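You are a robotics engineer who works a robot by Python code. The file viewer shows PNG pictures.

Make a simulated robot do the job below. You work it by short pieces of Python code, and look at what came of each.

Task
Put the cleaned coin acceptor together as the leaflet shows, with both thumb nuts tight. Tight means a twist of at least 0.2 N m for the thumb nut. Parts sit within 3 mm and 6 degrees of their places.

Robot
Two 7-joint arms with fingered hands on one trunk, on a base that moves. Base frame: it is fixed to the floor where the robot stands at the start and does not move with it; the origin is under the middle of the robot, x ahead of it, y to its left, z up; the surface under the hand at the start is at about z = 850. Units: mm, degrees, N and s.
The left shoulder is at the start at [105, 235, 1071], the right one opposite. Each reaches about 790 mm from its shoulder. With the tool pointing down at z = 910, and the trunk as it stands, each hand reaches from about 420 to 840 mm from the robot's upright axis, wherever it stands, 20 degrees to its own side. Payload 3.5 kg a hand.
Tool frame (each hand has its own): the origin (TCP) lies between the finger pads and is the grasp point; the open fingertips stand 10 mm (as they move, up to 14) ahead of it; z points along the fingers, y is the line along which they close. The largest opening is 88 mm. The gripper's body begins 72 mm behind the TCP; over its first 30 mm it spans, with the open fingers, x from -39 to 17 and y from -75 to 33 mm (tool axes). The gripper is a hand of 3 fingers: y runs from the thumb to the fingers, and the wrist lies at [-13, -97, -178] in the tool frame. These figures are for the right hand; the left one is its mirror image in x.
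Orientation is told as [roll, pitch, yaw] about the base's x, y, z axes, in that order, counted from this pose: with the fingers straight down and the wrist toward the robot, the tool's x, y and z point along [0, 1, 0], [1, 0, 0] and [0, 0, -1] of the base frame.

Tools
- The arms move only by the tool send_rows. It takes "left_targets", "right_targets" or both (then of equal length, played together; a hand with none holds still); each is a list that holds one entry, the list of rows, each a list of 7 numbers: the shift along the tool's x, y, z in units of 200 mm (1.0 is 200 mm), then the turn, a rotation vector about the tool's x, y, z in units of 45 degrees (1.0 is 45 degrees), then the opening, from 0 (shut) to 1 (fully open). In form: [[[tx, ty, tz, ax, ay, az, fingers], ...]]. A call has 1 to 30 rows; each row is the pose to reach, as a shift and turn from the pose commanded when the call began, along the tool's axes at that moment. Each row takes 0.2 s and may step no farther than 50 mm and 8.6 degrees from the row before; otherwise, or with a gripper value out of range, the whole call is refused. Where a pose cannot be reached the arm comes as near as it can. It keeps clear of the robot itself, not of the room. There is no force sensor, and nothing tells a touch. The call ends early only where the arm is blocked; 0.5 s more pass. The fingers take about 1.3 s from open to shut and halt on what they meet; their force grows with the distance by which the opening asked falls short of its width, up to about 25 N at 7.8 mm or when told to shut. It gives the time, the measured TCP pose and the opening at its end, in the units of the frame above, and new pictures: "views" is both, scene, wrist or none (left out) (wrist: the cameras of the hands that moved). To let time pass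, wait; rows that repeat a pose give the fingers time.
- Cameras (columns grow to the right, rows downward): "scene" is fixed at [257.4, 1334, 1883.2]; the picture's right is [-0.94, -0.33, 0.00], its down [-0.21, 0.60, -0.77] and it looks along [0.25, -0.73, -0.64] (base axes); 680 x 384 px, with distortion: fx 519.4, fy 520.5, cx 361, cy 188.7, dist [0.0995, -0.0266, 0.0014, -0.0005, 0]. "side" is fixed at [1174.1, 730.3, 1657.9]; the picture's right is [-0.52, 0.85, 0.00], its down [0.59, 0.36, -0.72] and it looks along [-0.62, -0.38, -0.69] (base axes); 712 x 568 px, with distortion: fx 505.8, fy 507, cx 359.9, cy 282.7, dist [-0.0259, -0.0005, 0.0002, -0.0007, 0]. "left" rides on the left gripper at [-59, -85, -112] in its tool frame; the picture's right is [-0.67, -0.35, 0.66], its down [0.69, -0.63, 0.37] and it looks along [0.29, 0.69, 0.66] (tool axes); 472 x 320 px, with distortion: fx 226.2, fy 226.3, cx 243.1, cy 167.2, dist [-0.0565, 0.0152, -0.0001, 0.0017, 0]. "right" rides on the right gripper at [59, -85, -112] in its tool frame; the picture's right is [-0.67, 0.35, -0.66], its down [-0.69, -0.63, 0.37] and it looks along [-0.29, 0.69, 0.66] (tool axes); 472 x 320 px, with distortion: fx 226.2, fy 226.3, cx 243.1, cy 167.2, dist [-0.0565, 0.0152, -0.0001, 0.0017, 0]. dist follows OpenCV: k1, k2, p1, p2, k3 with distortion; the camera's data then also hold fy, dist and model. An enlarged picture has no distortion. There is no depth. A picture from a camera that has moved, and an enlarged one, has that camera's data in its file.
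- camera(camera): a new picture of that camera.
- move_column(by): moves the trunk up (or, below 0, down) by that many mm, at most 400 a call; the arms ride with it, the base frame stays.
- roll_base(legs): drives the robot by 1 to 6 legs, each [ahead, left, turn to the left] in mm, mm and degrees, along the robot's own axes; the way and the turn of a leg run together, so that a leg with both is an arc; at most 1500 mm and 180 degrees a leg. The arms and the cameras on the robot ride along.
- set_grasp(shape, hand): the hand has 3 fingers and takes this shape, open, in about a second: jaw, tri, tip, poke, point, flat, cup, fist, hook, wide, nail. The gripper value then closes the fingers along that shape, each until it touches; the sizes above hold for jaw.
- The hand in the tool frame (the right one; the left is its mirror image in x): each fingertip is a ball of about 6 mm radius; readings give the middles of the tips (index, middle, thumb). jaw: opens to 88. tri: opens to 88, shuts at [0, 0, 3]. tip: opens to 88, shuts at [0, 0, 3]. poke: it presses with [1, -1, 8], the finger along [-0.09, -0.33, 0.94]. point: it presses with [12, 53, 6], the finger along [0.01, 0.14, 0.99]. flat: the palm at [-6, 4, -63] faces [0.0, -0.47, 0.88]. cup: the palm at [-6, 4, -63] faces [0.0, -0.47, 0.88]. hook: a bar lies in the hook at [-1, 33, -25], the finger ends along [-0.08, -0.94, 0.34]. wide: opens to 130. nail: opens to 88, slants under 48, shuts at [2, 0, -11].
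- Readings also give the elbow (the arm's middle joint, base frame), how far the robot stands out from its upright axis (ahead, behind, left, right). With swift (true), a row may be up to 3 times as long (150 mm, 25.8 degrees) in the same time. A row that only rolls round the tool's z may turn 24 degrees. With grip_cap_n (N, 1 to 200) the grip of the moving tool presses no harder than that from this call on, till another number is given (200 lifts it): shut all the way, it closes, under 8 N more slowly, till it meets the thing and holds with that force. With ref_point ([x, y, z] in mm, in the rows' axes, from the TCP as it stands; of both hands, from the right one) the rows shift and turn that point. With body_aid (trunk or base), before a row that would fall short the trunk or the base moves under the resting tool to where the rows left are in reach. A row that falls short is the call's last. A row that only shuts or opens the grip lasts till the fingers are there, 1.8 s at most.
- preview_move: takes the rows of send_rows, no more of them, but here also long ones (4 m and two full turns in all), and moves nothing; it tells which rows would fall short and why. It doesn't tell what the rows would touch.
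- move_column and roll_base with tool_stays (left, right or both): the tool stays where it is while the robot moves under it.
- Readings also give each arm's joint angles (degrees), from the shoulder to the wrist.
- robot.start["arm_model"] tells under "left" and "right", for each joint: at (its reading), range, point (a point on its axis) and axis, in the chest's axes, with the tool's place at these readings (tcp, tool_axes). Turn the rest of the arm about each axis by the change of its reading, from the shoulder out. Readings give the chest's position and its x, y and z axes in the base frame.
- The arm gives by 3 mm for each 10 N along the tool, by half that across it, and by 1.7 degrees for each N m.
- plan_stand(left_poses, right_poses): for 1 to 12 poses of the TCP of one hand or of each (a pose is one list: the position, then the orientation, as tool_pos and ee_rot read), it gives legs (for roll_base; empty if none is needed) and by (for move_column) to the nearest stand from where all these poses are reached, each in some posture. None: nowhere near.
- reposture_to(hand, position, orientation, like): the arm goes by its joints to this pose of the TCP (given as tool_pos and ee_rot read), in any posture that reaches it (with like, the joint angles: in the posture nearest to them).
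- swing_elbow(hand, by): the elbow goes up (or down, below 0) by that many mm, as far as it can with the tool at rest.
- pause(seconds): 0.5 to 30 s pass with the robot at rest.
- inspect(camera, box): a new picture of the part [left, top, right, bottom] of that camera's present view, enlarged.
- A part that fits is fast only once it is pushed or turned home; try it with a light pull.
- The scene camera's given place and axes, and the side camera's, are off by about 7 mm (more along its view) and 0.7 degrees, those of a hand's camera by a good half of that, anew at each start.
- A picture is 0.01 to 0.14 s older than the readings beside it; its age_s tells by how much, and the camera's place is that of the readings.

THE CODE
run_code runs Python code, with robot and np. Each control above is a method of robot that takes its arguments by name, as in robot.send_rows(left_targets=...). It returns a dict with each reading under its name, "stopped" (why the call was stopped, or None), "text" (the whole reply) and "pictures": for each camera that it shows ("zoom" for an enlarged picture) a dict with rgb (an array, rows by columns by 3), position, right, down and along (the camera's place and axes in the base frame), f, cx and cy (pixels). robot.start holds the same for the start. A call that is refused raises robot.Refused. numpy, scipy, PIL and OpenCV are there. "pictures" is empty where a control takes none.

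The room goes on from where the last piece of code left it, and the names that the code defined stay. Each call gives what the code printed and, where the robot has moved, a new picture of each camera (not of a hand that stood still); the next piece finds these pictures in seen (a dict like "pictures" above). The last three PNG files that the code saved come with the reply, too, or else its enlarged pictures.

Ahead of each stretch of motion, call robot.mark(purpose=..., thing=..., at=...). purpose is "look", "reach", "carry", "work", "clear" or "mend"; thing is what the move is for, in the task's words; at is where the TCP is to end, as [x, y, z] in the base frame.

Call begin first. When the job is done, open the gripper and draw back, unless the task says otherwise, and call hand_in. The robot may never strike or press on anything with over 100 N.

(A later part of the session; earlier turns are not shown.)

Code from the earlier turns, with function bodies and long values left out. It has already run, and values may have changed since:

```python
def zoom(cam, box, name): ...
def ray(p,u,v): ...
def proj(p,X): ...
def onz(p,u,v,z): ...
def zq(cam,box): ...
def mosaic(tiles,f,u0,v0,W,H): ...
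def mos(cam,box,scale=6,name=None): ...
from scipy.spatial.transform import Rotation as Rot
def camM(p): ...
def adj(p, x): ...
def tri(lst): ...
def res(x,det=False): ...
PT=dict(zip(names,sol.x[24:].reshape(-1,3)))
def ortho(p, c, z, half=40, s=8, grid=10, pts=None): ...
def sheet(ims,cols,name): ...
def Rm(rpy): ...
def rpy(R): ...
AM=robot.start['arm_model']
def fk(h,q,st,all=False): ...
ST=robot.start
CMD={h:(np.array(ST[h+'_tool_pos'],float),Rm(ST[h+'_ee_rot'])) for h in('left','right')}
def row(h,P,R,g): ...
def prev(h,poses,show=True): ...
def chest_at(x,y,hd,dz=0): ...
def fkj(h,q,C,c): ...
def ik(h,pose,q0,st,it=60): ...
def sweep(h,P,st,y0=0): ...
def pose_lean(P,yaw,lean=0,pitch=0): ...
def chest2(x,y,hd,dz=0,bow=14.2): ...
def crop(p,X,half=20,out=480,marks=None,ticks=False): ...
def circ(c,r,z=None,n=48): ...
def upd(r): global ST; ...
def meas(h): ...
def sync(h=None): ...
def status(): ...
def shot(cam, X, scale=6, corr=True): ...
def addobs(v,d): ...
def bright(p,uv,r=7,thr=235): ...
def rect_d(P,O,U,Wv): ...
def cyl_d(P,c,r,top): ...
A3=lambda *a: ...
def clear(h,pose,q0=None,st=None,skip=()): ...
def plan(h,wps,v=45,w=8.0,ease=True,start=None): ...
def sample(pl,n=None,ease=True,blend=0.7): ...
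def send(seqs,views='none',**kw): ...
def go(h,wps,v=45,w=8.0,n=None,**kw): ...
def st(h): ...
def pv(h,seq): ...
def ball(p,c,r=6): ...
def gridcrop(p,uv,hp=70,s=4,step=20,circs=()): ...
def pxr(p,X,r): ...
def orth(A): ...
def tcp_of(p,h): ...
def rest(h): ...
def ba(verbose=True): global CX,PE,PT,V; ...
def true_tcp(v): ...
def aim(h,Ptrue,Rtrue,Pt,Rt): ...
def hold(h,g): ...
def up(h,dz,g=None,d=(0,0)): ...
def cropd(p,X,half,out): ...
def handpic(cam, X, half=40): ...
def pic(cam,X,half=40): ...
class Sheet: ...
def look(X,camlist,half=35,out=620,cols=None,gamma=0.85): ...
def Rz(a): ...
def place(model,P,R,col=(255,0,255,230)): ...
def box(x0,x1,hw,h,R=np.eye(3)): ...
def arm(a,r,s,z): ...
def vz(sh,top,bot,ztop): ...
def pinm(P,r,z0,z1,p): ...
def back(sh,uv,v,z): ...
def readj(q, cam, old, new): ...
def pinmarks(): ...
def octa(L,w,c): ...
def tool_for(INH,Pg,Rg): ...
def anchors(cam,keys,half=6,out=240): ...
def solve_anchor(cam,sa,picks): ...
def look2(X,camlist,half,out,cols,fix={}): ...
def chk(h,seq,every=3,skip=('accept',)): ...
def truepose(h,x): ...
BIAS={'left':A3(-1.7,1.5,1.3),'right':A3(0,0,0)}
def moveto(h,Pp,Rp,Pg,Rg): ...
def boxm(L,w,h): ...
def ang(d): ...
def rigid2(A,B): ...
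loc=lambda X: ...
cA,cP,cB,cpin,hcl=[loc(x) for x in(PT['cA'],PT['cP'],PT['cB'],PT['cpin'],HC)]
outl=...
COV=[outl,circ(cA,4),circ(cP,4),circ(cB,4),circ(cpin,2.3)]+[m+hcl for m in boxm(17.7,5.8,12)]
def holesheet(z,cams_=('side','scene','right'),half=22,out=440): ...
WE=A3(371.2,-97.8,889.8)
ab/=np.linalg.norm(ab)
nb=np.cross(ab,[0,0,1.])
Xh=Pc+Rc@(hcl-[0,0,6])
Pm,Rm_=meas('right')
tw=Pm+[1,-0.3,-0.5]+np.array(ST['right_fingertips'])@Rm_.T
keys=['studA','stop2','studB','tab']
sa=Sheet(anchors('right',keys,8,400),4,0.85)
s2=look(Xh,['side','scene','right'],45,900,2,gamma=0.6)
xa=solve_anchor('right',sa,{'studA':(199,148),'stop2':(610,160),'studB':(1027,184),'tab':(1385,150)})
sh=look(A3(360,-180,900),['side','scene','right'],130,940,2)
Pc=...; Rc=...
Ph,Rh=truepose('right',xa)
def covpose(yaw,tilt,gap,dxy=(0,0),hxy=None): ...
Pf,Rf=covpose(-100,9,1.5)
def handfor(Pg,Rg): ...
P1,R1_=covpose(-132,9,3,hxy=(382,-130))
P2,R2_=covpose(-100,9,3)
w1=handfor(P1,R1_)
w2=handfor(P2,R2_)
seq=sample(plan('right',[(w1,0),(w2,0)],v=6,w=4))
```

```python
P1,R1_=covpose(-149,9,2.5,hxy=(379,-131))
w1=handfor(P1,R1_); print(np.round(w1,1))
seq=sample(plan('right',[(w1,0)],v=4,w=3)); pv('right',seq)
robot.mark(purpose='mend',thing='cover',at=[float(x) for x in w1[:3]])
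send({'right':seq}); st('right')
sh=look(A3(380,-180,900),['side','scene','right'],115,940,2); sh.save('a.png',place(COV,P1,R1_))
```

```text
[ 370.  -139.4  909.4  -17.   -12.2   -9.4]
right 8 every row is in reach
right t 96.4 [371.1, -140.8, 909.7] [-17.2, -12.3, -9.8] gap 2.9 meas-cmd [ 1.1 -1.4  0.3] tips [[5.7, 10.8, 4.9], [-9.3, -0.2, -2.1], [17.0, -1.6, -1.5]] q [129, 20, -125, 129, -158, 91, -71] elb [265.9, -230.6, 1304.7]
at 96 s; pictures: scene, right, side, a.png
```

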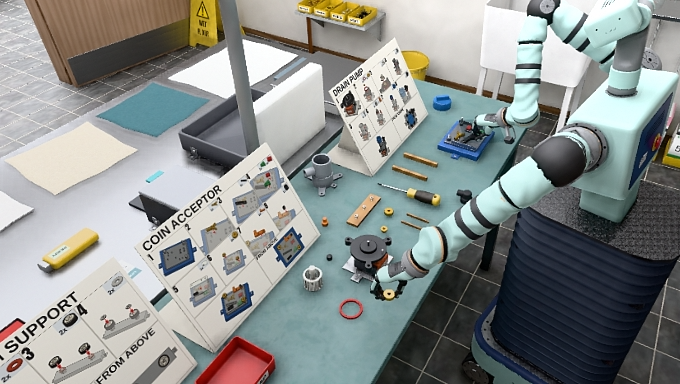

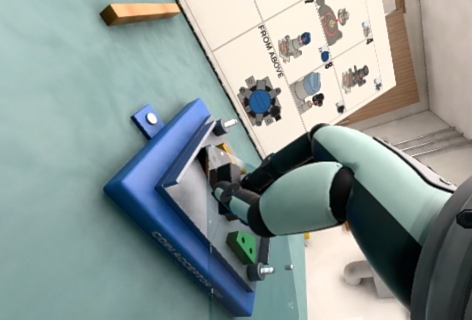

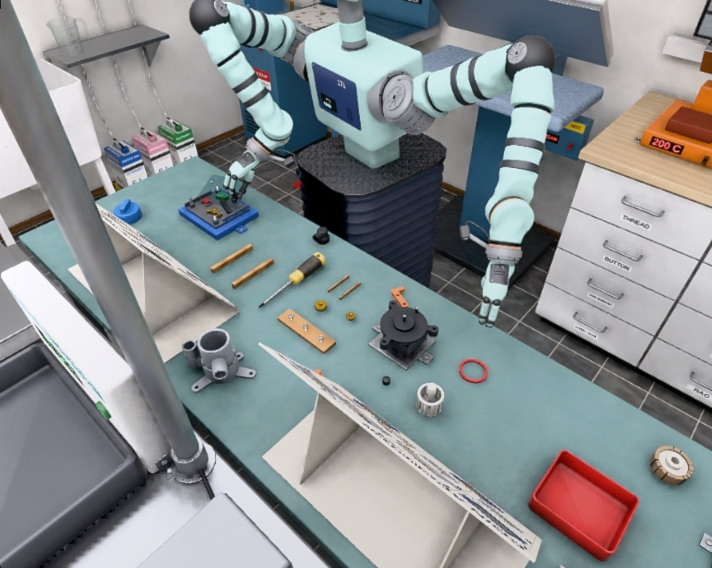

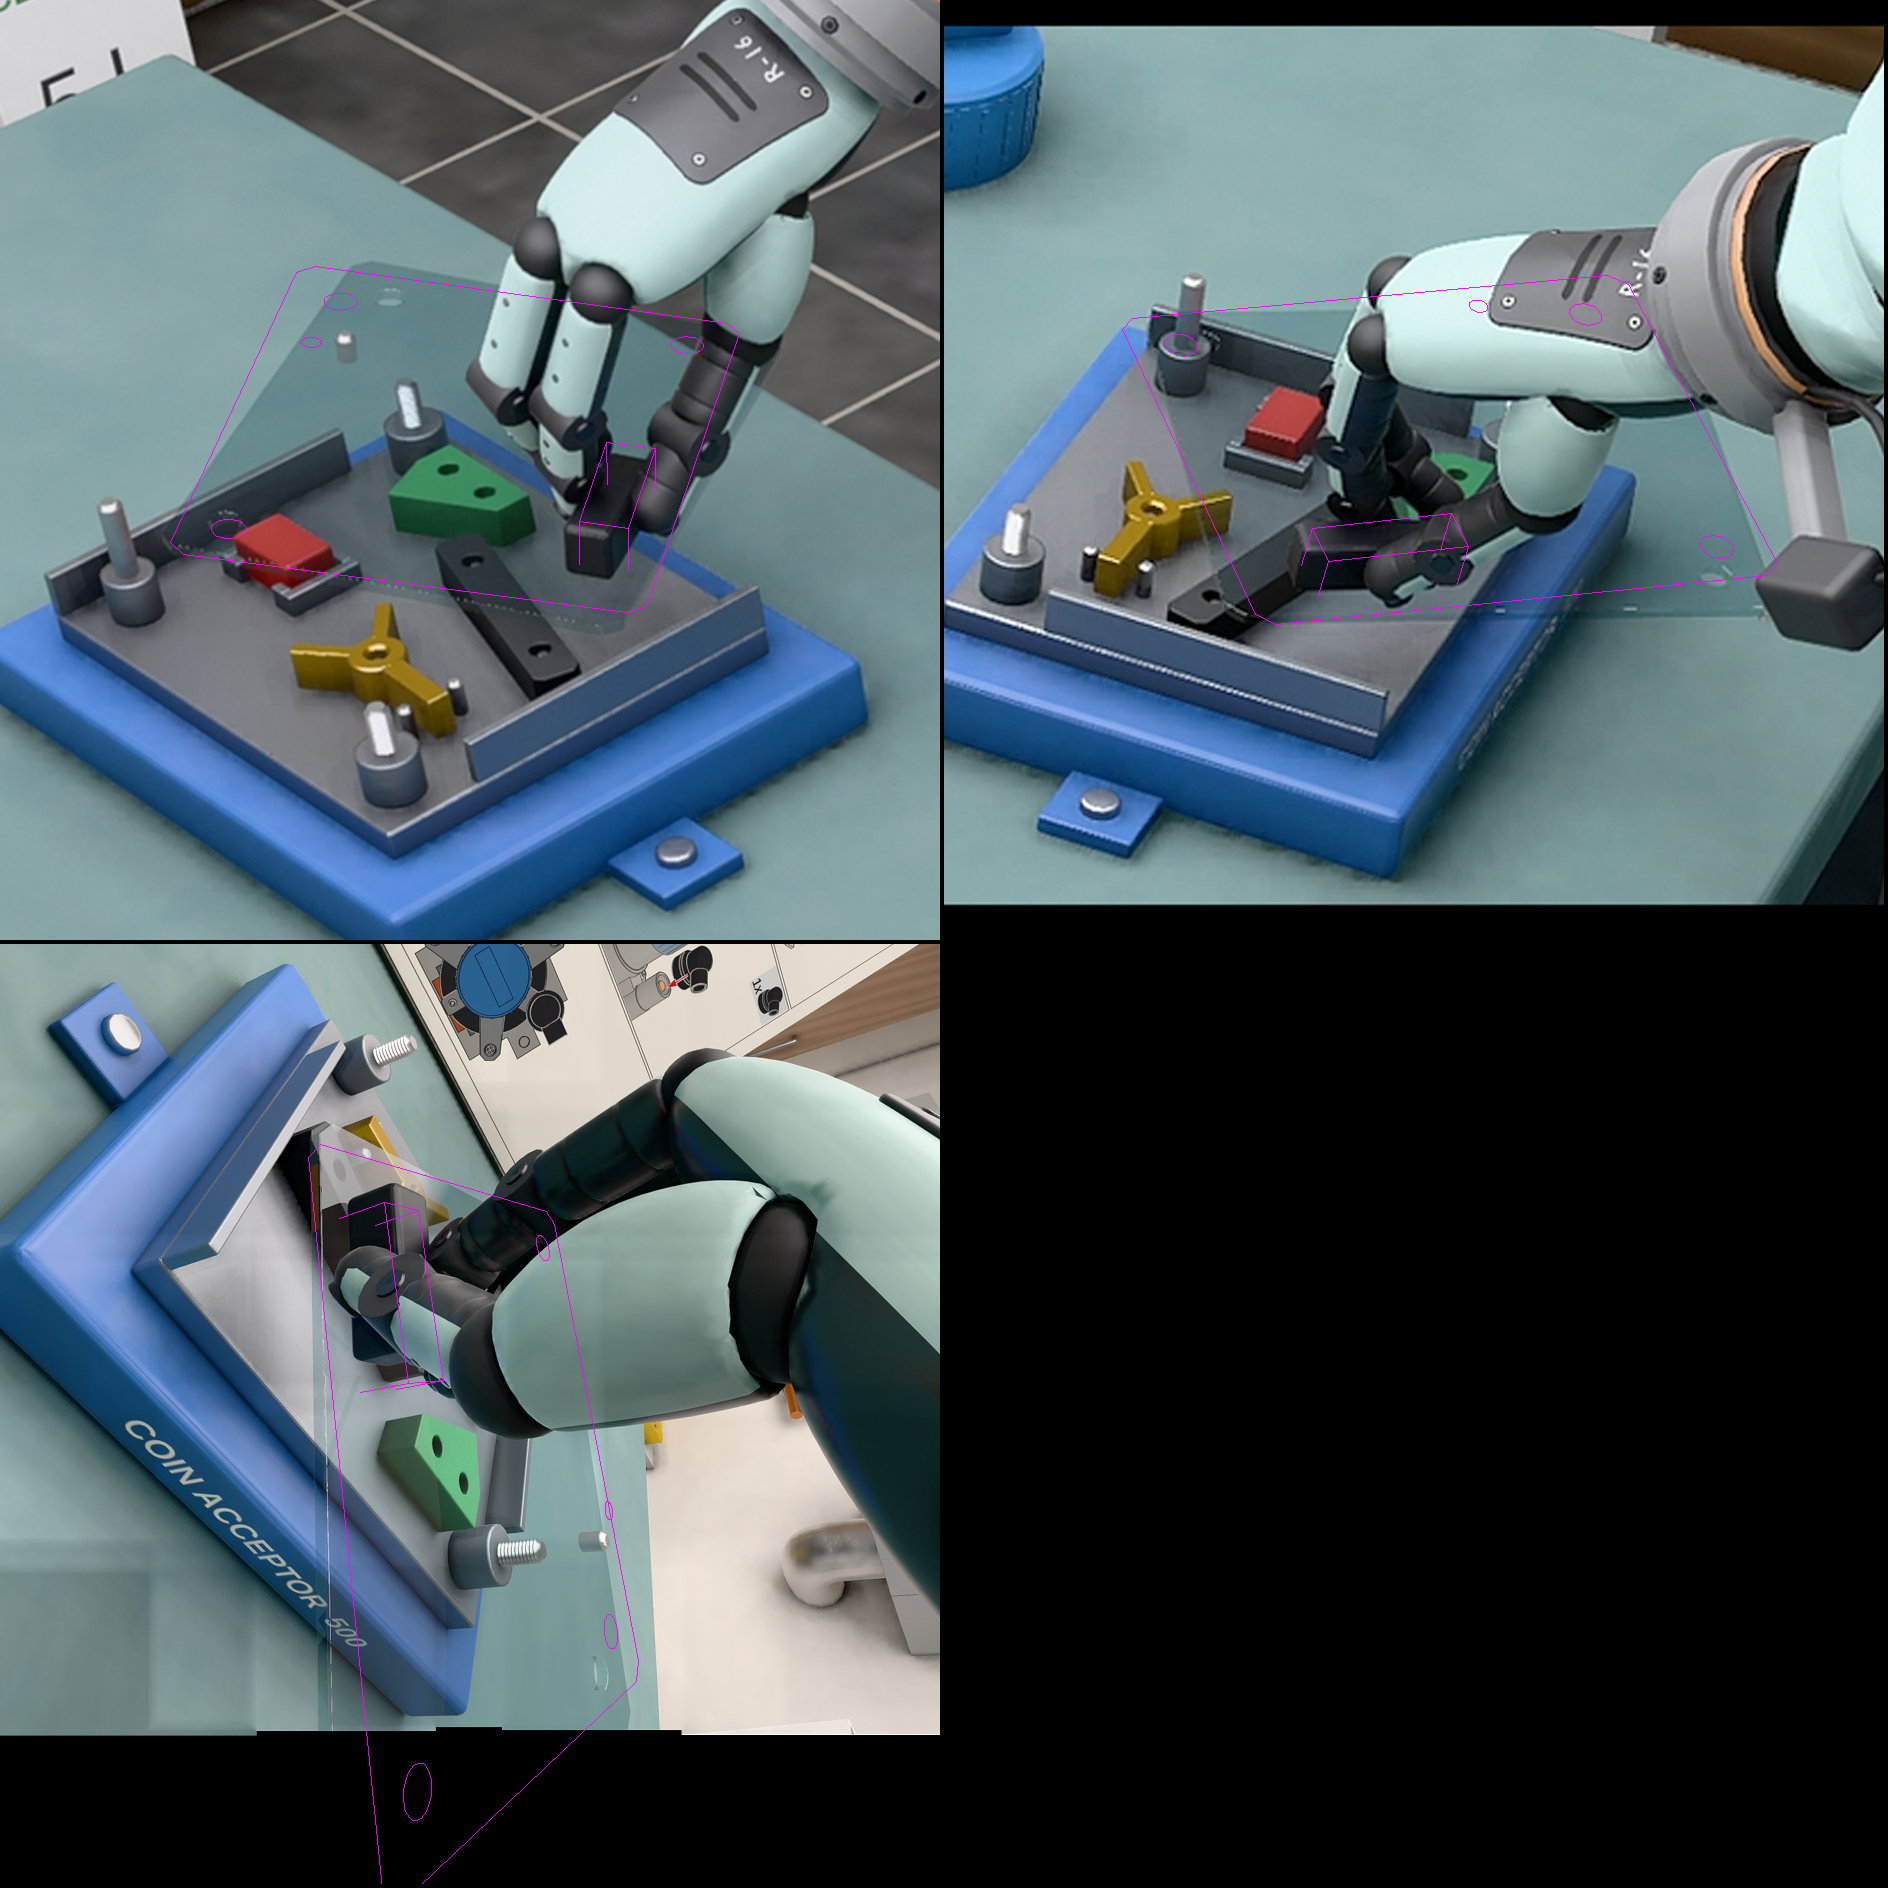

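```python
robot.mark(purpose='mend',thing='cover',at=[float(x) for x in CMD['right'][0]])
send({'right':[hold('right',0)]*2},grip_cap_n=10); st('right')
sh=look(A3(390,-180,900),['side','scene','right'],115,940,2); sh.save('a.png')
```

```text
right t 97.2 [371.2, -140.8, 909.7] [-17.2, -12.3, -9.8] gap 3.1 meas-cmd [ 1.2 -1.4  0.3] tips [[4.3, 12.4, 5.5], [-9.4, 1.4, -0.4], [15.0, -3.0, -0.4]] q [129, 20, -125, 129, -158, 91, -71] elb [265.9, -230.6, 1304.7]
at 97 s; pictures: scene, side, a.png
```

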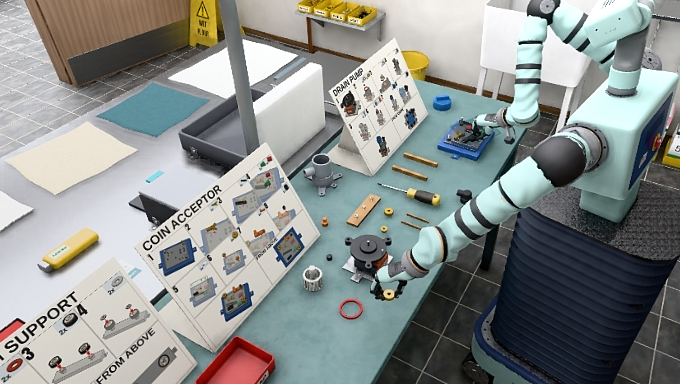

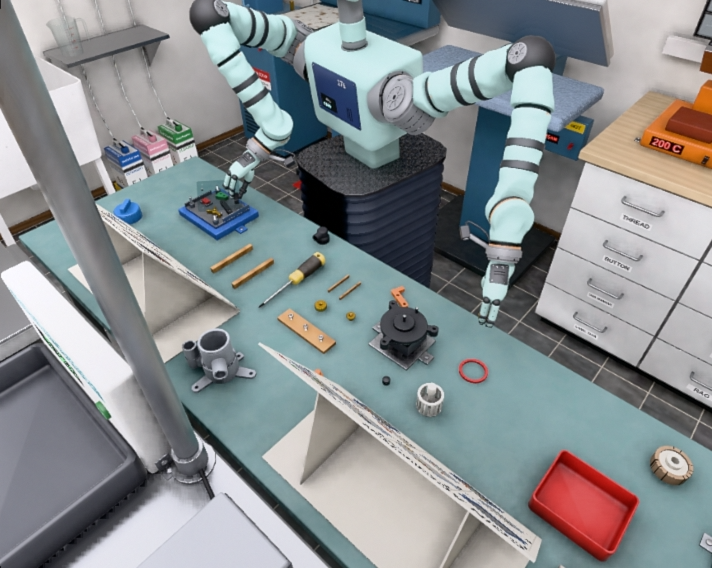

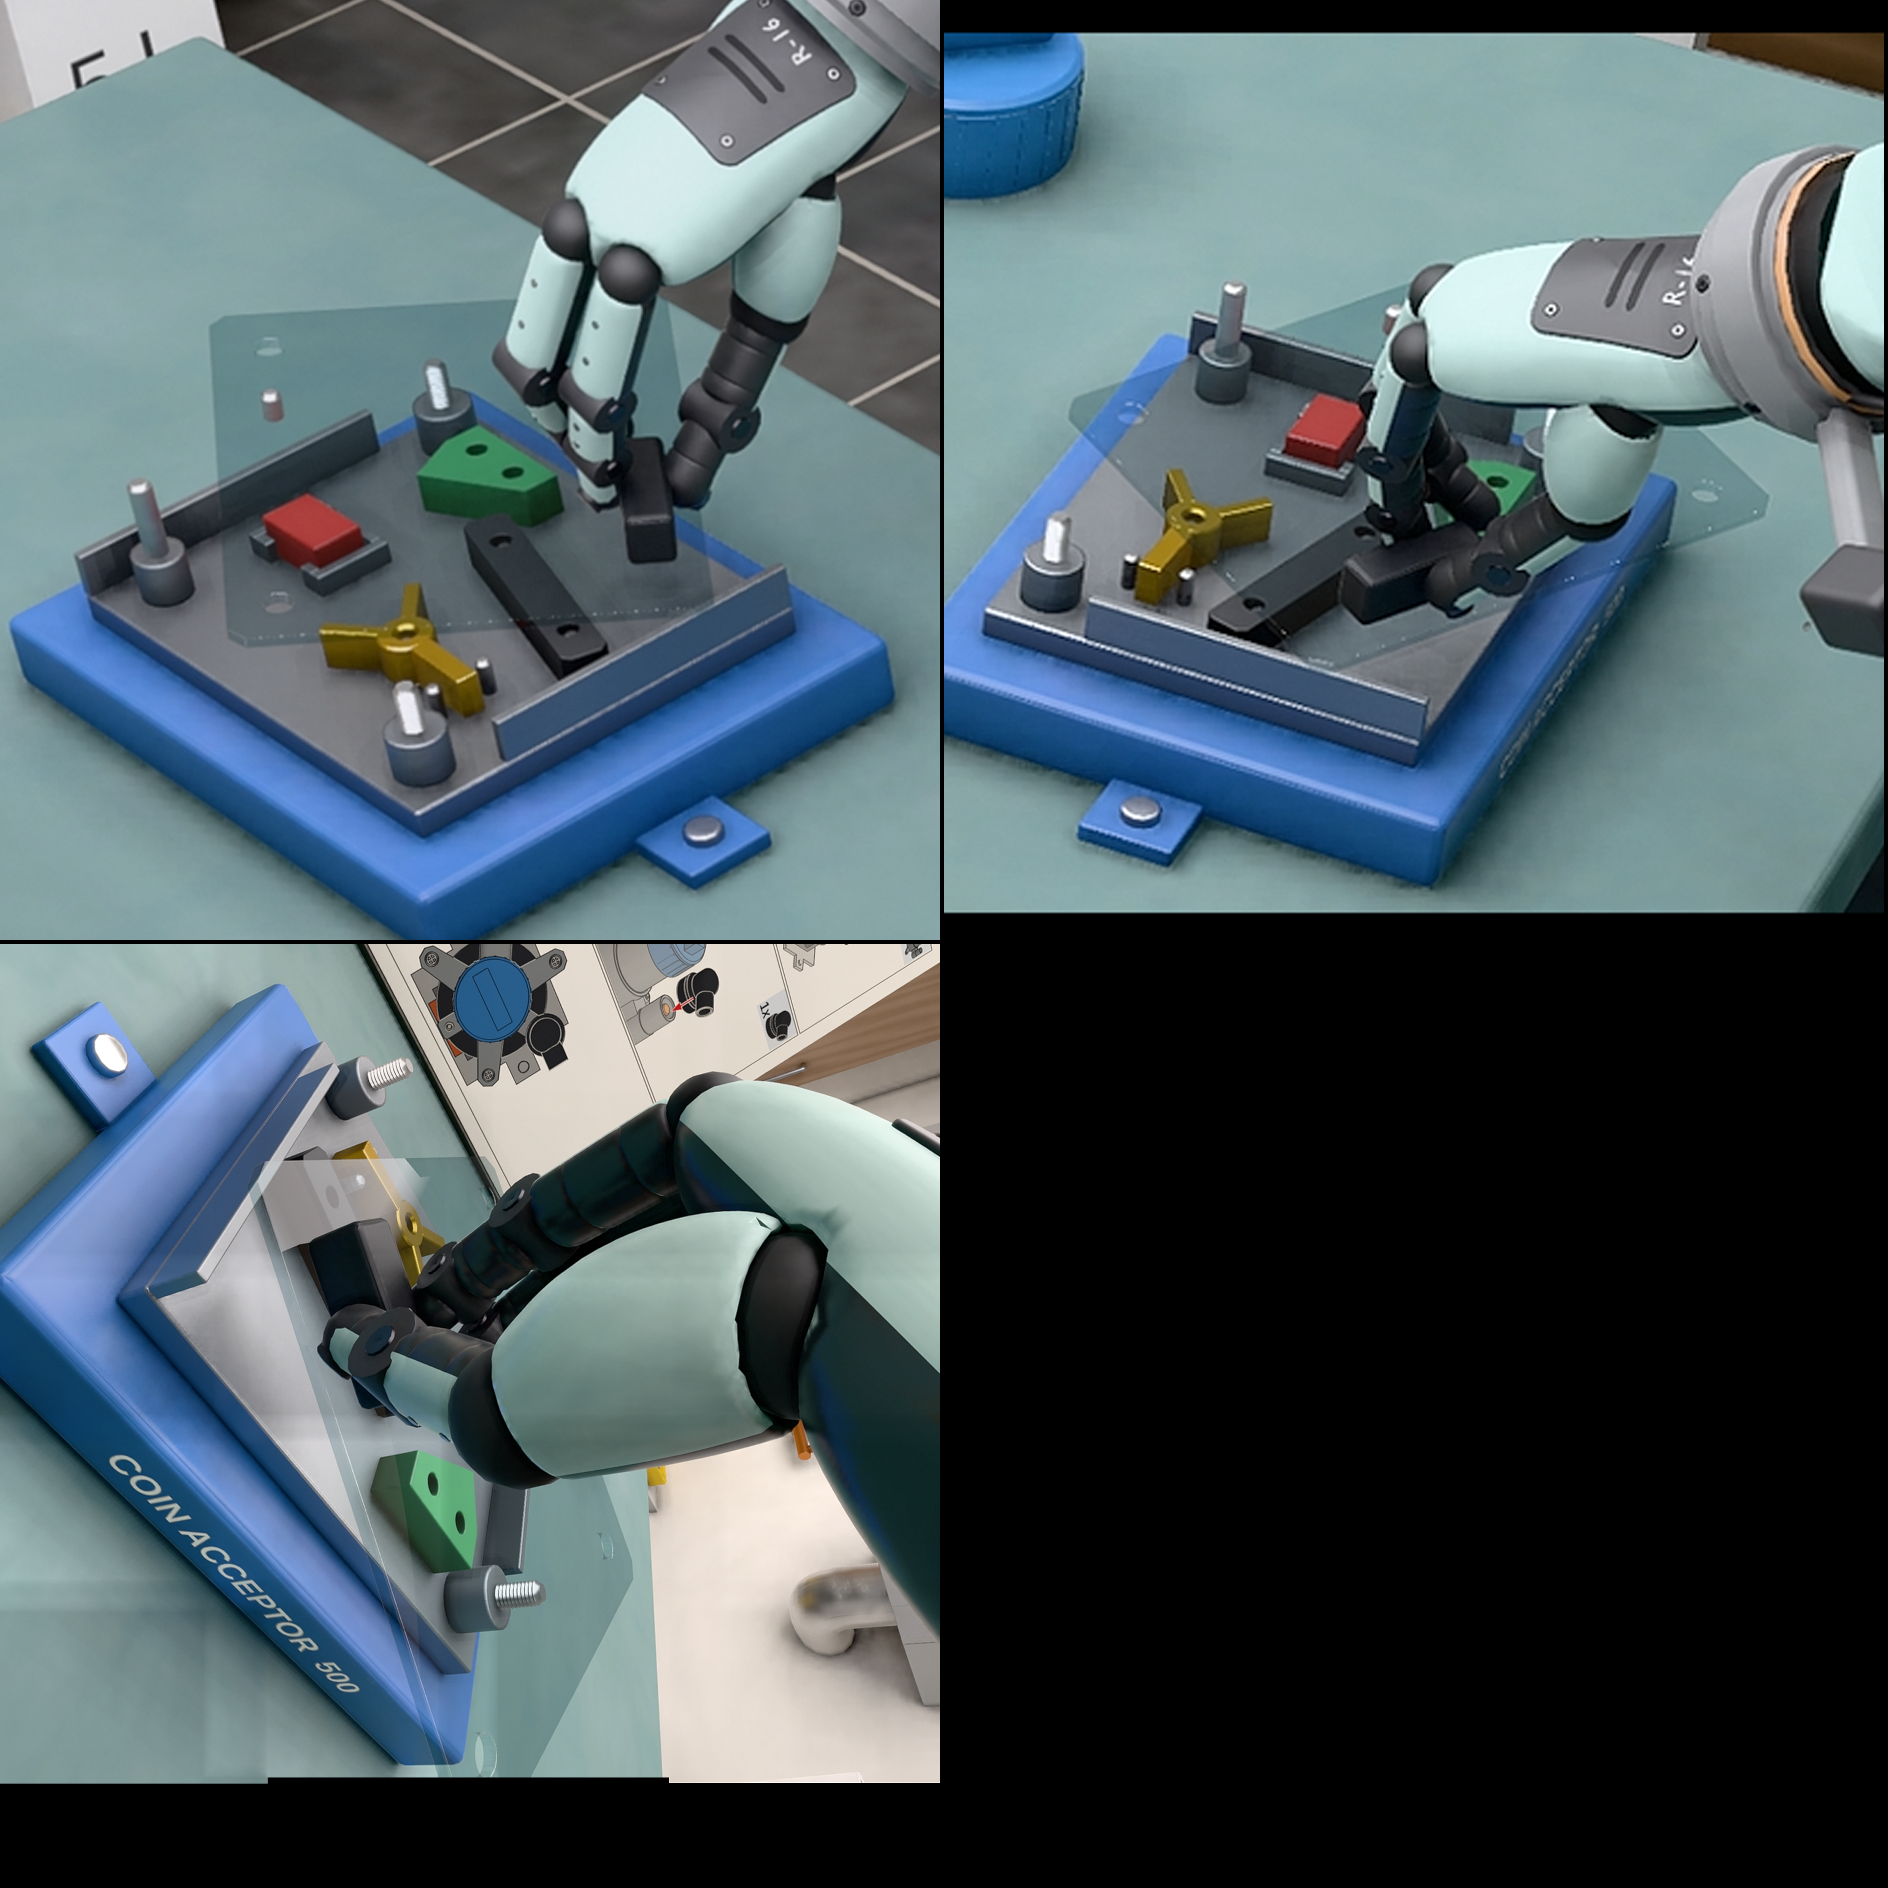

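```python
Pc,Rc=sh.fit([(cpin,(272,396)),(cP,(269,347)),(cA,(279,602)),(cB,(1706,491)),(cA,(1132,413)),(cpin,(1393,312)),(cP,(606,1546)),(cB,(486,1754))],A3(385,-200,910),Rz(-135))
for k in ['studA','studB','post']: print(k,(Rc.T@(PT[k]-Pc)).round(1))
print('handle',(Pc+Rc@hcl).round(1)); print((Pc+np.array(outl)@Rc.T).round(1))
print('tilt',np.degrees(np.arcsin(-Rc[:,2]@nb)),np.degrees(np.arcsin(-Rc[:,2]@ab)))
sh.save('a.png',place(COV,Pc,Rc))
print(ST["right joints allow a turn about the tool's z of"], AM['right'] if isinstance(AM,dict) else '')
```

```text
fit [ 388.48 -205.07  905.34] rpy [   5.1   -2.8 -133.6] res mm [0.2, 0.1, 0.1, 0.3, 0.4, 0.4, 0.3, 0.2]
studA [-109.7    4.5    1.7]
studB [ 28.5 -11.3  -3.8]
post [-19.8  60.5  -0.1]
handle [ 381.8 -128.8  910.7]
[[ 474.  -176.5  905.2]
 [ 386.6 -266.2  911.2]
 [ 381.  -266.2  911.1]
 [ 307.  -194.9  902. ]
 [ 307.1 -189.5  901.4]
 [ 394.2  -99.7  895.3]
 [ 399.7  -99.8  895.5]
 [ 473.8 -170.9  904.6]
 [ 474.  -176.5  905.2]]
tilt 5.33196868846305 -2.261594583083589
[300.0, -20.0] {'at': [131.18, 65.43, -72.24, 119.26, -124.78, 111.91, -132.9], 'range': [[-66.0, 170.0], [-23.0, 147.0], [-147.0, 147.0], [2.0, 144.0], [-164.0, 164.0], [-164.0, 164.0], [-172.0, 172.0]], 'point': [[36.3, -173.9, 0.4], [51.2, -231.6, 32.0], [96.3, -284.3, 89.8], [211.1, -383.9, 238.7], [232.6, -296.3, 271.4], [241.5, -103.2, 292.0], [284.4, -103.1, 257.6]], 'axis': [[-0.0008, -0.9556, 0.2947], [0.6608, -0.2217, -0.7171], [0.4993, -0.5835, 0.6405], [-0.8003, -0.0272, 0.599], [0.0457, 0.9933, 0.1062], [-0.0071, 0.5902, -0.8072], [0.7801, 0.0012, -0.6256]], 'slides': [False, False, False, False, False, False, False], 'tcp': [379.2, -90.2, 143.6], 'tool_axes': [[-0.0008, 1.0, 0.0009], [0.9691, 0.0005, 0.2465], [0.2465, 0.0011, -0.9691]]}
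at 97 s; pictures: a.png
```

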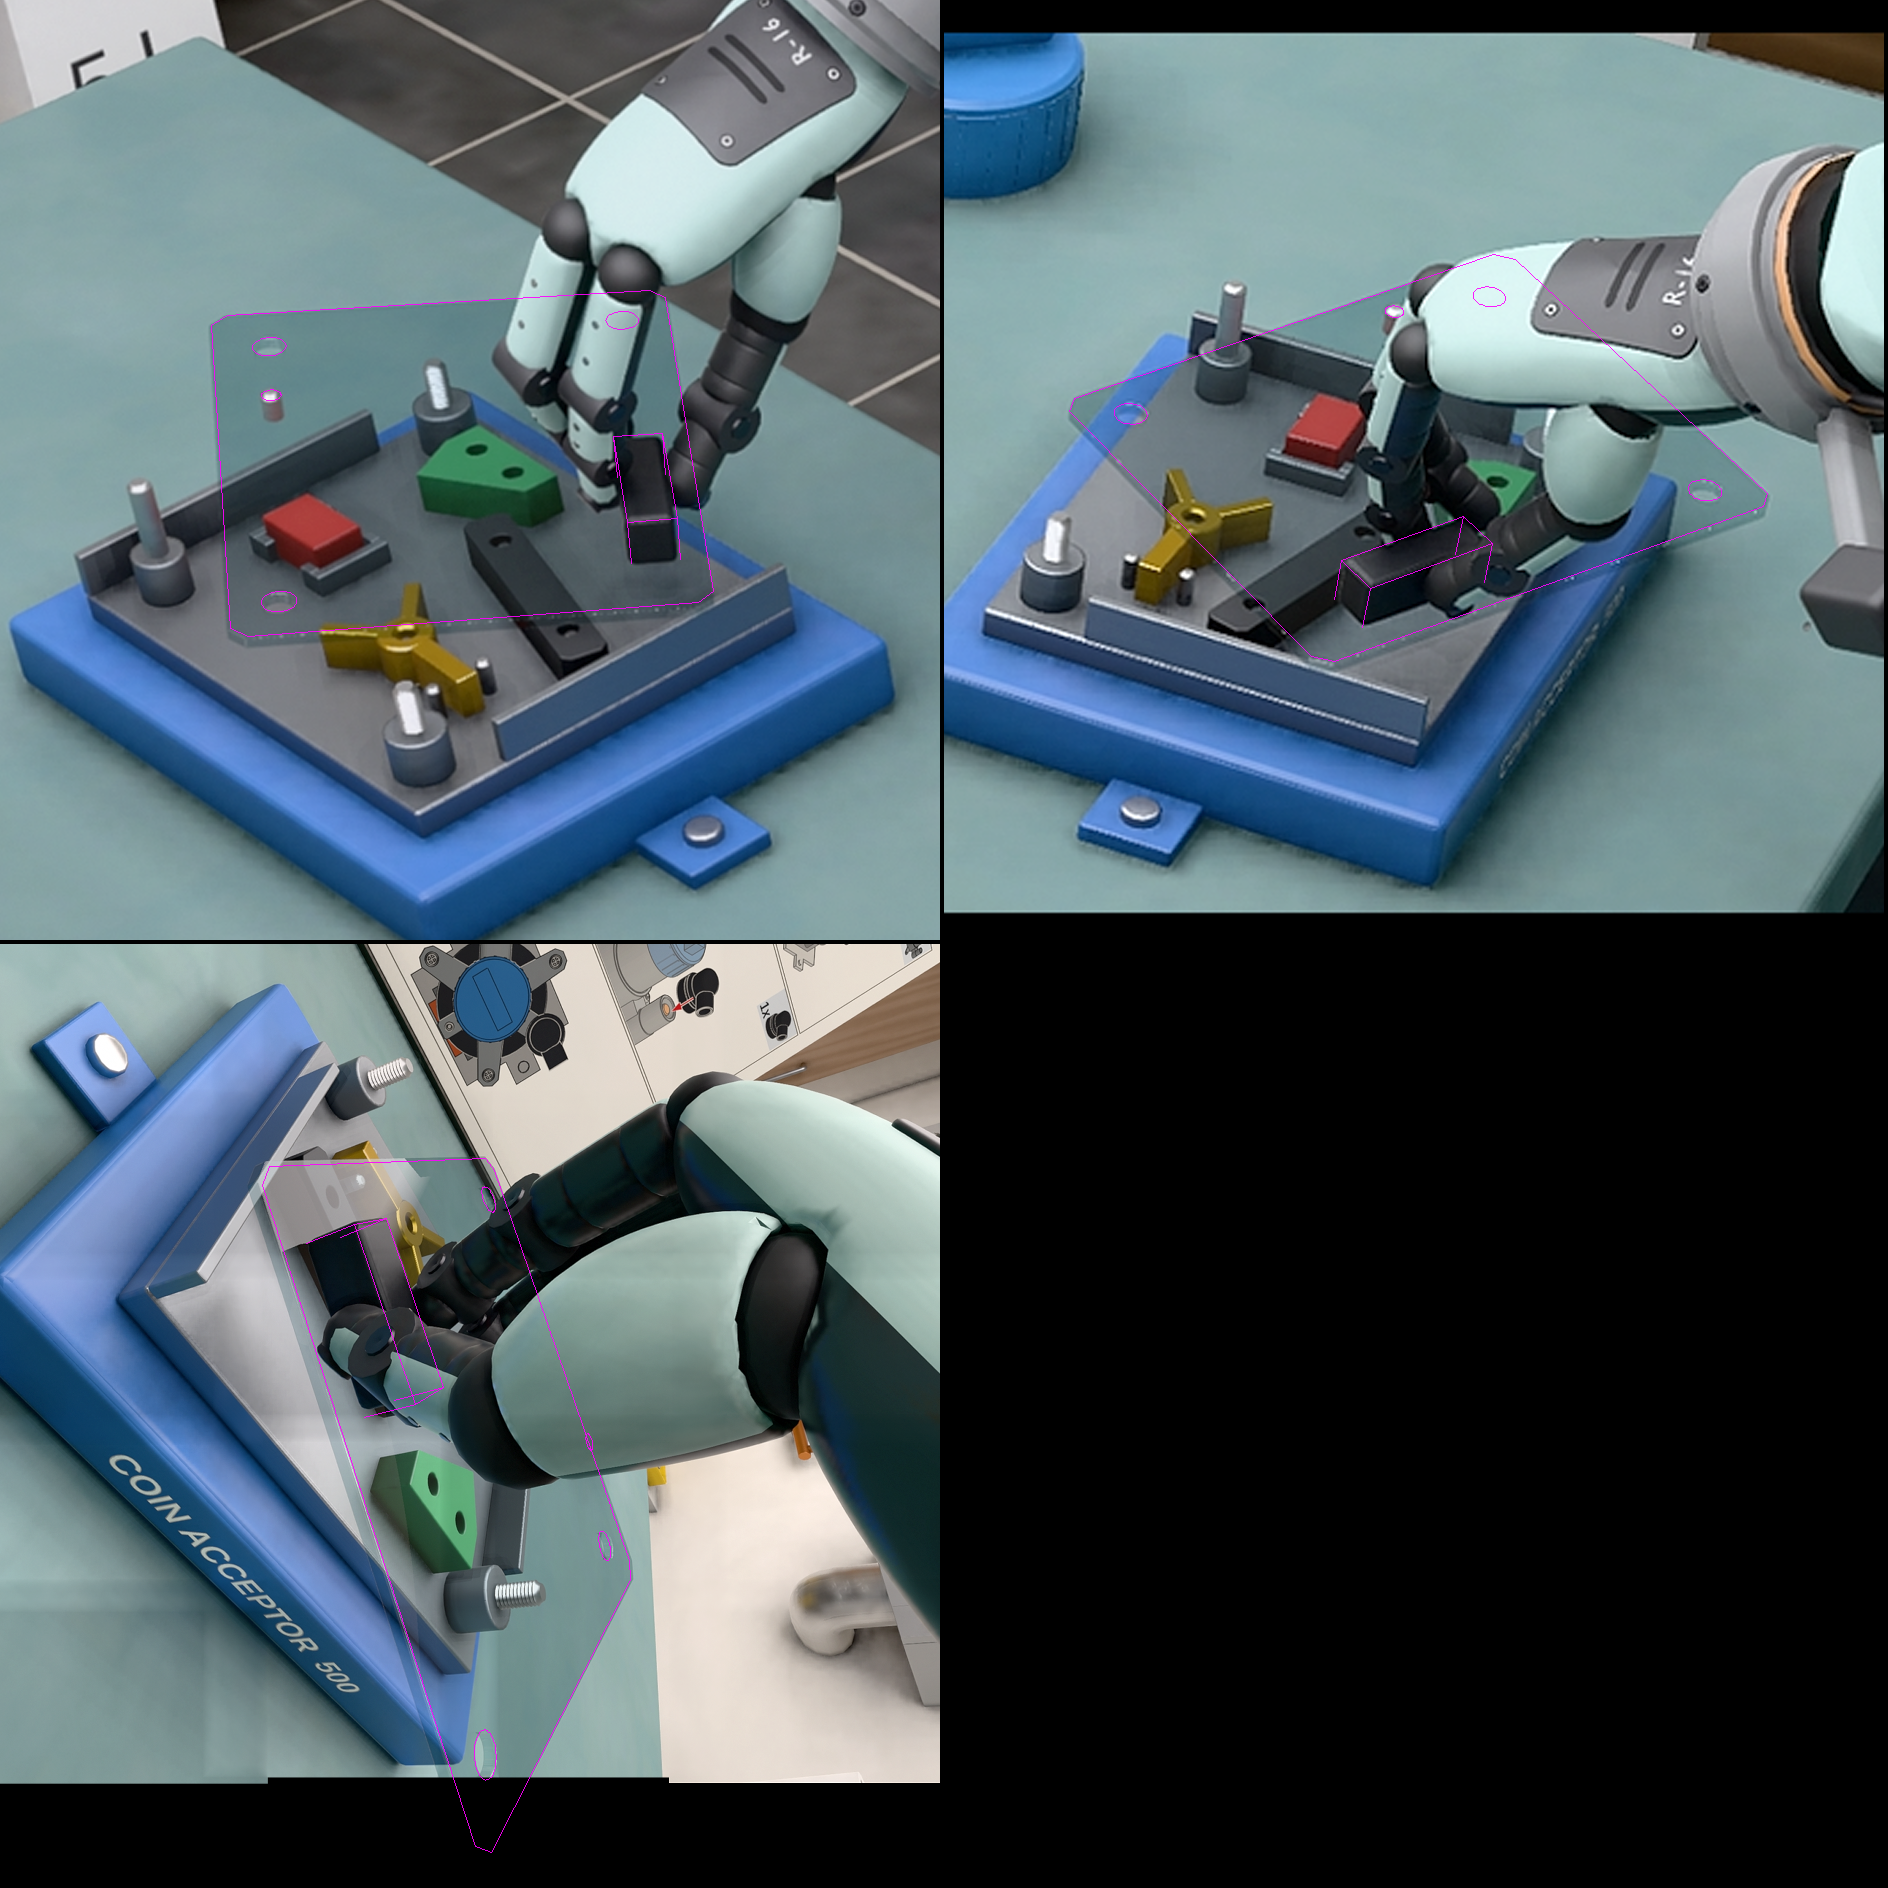

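```python
Hh=Pc+Rc@(hcl-[0,0,6]); Rt_=CMD['right'][1]
def rep(P,R):
    print('yaw %.1f'%np.degrees(np.arctan2(R[1,0],R[0,0])),'tilt %.1f %.1f'%(np.degrees(np.arcsin(-R[:,2]@nb)),np.degrees(np.arcsin(-R[:,2]@ab))),{k:(R.T@(X_-P)).round(1).tolist() for k,X_ in [('A',PT['studA']),('B',PT['studB']),('P',PT['post']),('W',WE)]},'h',(P+R@hcl).round(1))
def rotabout(P,R,ax,a,O):
    d=Rot.from_rotvec(np.asarray(ax)/np.linalg.norm(ax)*np.radians(a)).as_matrix(); return O+d@(P-O),d@R
for a in [0,17,33]: rep(*rotabout(Pc,Rc,-Rt_[:,2],a,Hh))
axl=PT['studB']+[0,0,9]-Hh
for t in [5,8]:
    Pg,Rg=rotabout(Pc,Rc,axl,t,Hh); Pg=Pg+[0,0,1.5]; print('t',t); rep(Pg,Rg)
    w1=handfor(Pg,Rg); print(np.round(w1,1)); pv('right',sample(plan('right',[(w1,0)],v=4,w=3)))
    for a in [17,33]: rep(*rotabout(Pg,Rg,-Rm(w1[3:])[:,2],a,Hh))
```

```text
yaw -133.6 tilt 5.3 -2.3 {'A': [-109.7, 4.5, 1.7], 'B': [28.5, -11.3, -3.8], 'P': [-19.8, 60.5, -0.1], 'W': [-66.4, -87.3, -4.6]} h [ 381.8 -128.8  910.7]
yaw -117.4 tilt 5.0 -6.7 {'A': [-90.2, 18.9, 7.1], 'B': [37.1, -34.9, -9.2], 'P': [11.5, 47.3, -0.8], 'W': [-75.2, -81.0, -3.7]} h [ 382.1 -128.5  910.6]
yaw -101.7 tilt 5.9 -10.7 {'A': [-68.5, 26.7, 10.9], 'B': [38.5, -58.4, -15.1], 'P': [36.4, 27.4, -3.9], 'W': [-81.5, -73.2, -2.3]} h [ 382.4 -128.2  910.6]
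t 5
yaw -133.4 tilt 9.3 0.7 {'A': [-109.4, 3.5, -6.9], 'B': [28.8, -12.2, -5.2], 'P': [-19.5, 59.5, -9.0], 'W': [-65.9, -88.3, -4.4]} h [ 381.3 -128.7  912.1]
[ 369.6 -139.3  910.2  -17.4  -17.2   -9. ]
right 4 every row is in reach
yaw -117.7 tilt 9.1 -3.7 {'A': [-90.6, 18.1, -1.6], 'B': [37.3, -35.9, -10.6], 'P': [11.1, 46.5, -9.8], 'W': [-74.8, -82.3, -3.6]} h [ 381.8 -128.3  912.1]
yaw -102.5 tilt 9.9 -7.7 {'A': [-69.5, 26.3, 2.3], 'B': [38.5, -59.4, -16.5], 'P': [35.3, 27.0, -12.8], 'W': [-81.3, -74.6, -2.2]} h [ 382.1 -127.8  912. ]
t 8
yaw -133.2 tilt 11.7 2.5 {'A': [-109.0, 2.7, -11.2], 'B': [29.1, -12.6, -5.1], 'P': [-19.2, 58.7, -13.5], 'W': [-65.6, -88.8, -3.4]} h [ 381.  -128.6  912.1]
[ 369.4 -139.3  909.7  -17.6  -20.2   -8.7]
right 5 every row is in reach
yaw -117.8 tilt 11.5 -1.9 {'A': [-90.7, 17.4, -5.9], 'B': [37.5, -36.4, -10.5], 'P': [10.9, 45.8, -14.2], 'W': [-74.6, -82.9, -2.6]} h [ 381.5 -128.2  912.1]
yaw -102.9 tilt 12.3 -6.0 {'A': [-70.1, 25.8, -2.0], 'B': [38.5, -59.9, -16.5], 'P': [34.7, 26.5, -17.2], 'W': [-81.1, -75.2, -1.2]} h [ 381.8 -127.7  912. ]
at 97 s; pictures: scene, side
```

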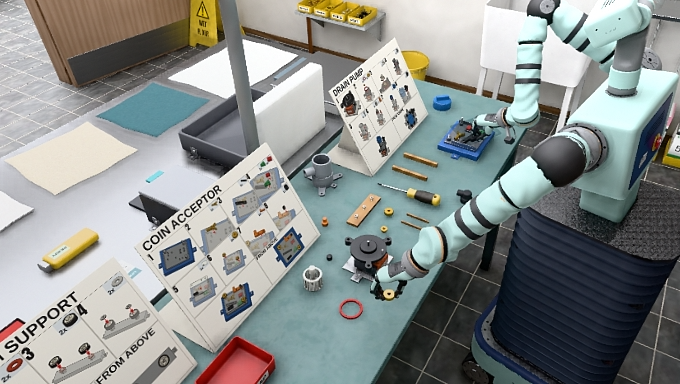

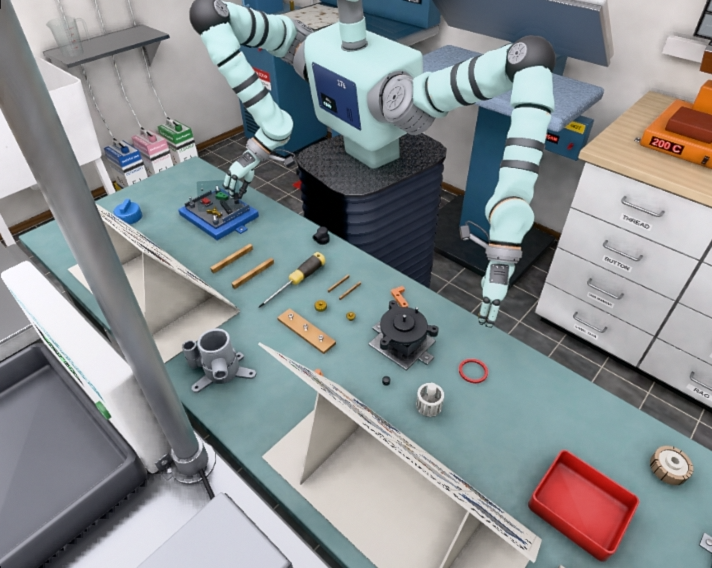

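```python
Pg,Rg=rotabout(Pc,Rc,axl,7,Hh); Pg,Rg=rotabout(Pg,Rg,np.cross(axl,[0,0,1]),-2.5,Hh); Pg,Rg=rotabout(Pg,Rg,[0,0,1],5,Hh); Pg=Pg+[0,0,5]
rep(Pg,Rg); w1=handfor(Pg,Rg); print(np.round(w1,1))
for a in [12,17,28]: rep(*rotabout(Pg,Rg,-Rm(w1[3:])[:,2],a,Hh+[0,0,5]))
seq=sample(plan('right',[(w1,0)],v=4,w=3)); t=robot.preview_move(right_targets=[[row('right',*x) for x in seq]])['text'].split('\n')[0]; print(t)
if 'every row' in t and (Rg.T@(PT['studB']-Pg))[2]<-3 and (Rg.T@(PT['studA']-Pg))[2]<-8:
    robot.mark(purpose='mend',thing='cover',at=[float(x) for x in w1[:3]])
    send({'right':seq}); st('right')
    send({'right':[hold('right',0)]*2},grip_cap_n=8); st('right')
    sh=look(A3(400,-180,900),['side','scene','right'],115,940,2); sh.save('a.png')
```

```text
yaw -128.3 tilt 9.1 4.7 {'A': [-103.2, 7.2, -14.7], 'B': [32.9, -19.2, -3.3], 'P': [-9.3, 56.0, -10.7], 'W': [-67.4, -87.7, -8.8]} h [ 381.  -129.   915.6]
[ 370.3 -140.4  912.8  -14.9  -19.4   -4.6]
yaw -117.3 tilt 9.0 1.6 {'A': [-90.3, 17.0, -11.1], 'B': [38.1, -36.4, -7.3], 'P': [11.6, 45.8, -11.6], 'W': [-74.1, -83.3, -8.2]} h [ 381.2 -128.8  915.6]
yaw -112.8 tilt 9.2 0.3 {'A': [-84.3, 20.2, -9.7], 'B': [39.2, -43.8, -9.1], 'P': [19.6, 40.4, -12.3], 'W': [-76.5, -81.1, -7.9]} h [ 381.3 -128.7  915.6]
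yaw -102.5 tilt 9.9 -2.5 {'A': [-70.3, 25.5, -7.2], 'B': [39.2, -60.1, -13.3], 'P': [35.3, 26.3, -14.6], 'W': [-81.3, -75.5, -6.9]} h [ 381.5 -128.4  915.6]
every row is in reach
right t 98.5 [372.7, -141.6, 911.8] [-15.5, -17.6, -6.1] gap 2.8 meas-cmd [ 2.4 -1.2 -1. ] tips [[5.4, 11.9, 4.5], [-8.8, 2.2, 0.5], [15.0, -3.0, -0.4]] q [137, 12, -133, 133, -164, 86, -54] elb [252.7, -179.7, 1324.1]
right t 99.2 [372.7, -141.2, 911.9] [-15.6, -17.6, -6.1] gap 2.8 meas-cmd [ 2.4 -0.8 -0.9] tips [[4.7, 11.9, 5.5], [-9.5, 2.5, 1.1], [13.7, -2.5, 0.8]] q [137, 12, -133, 133, -164, 86, -55] elb [252.7, -179.7, 1324.1]
at 99 s; pictures: scene, right, side, a.png
```

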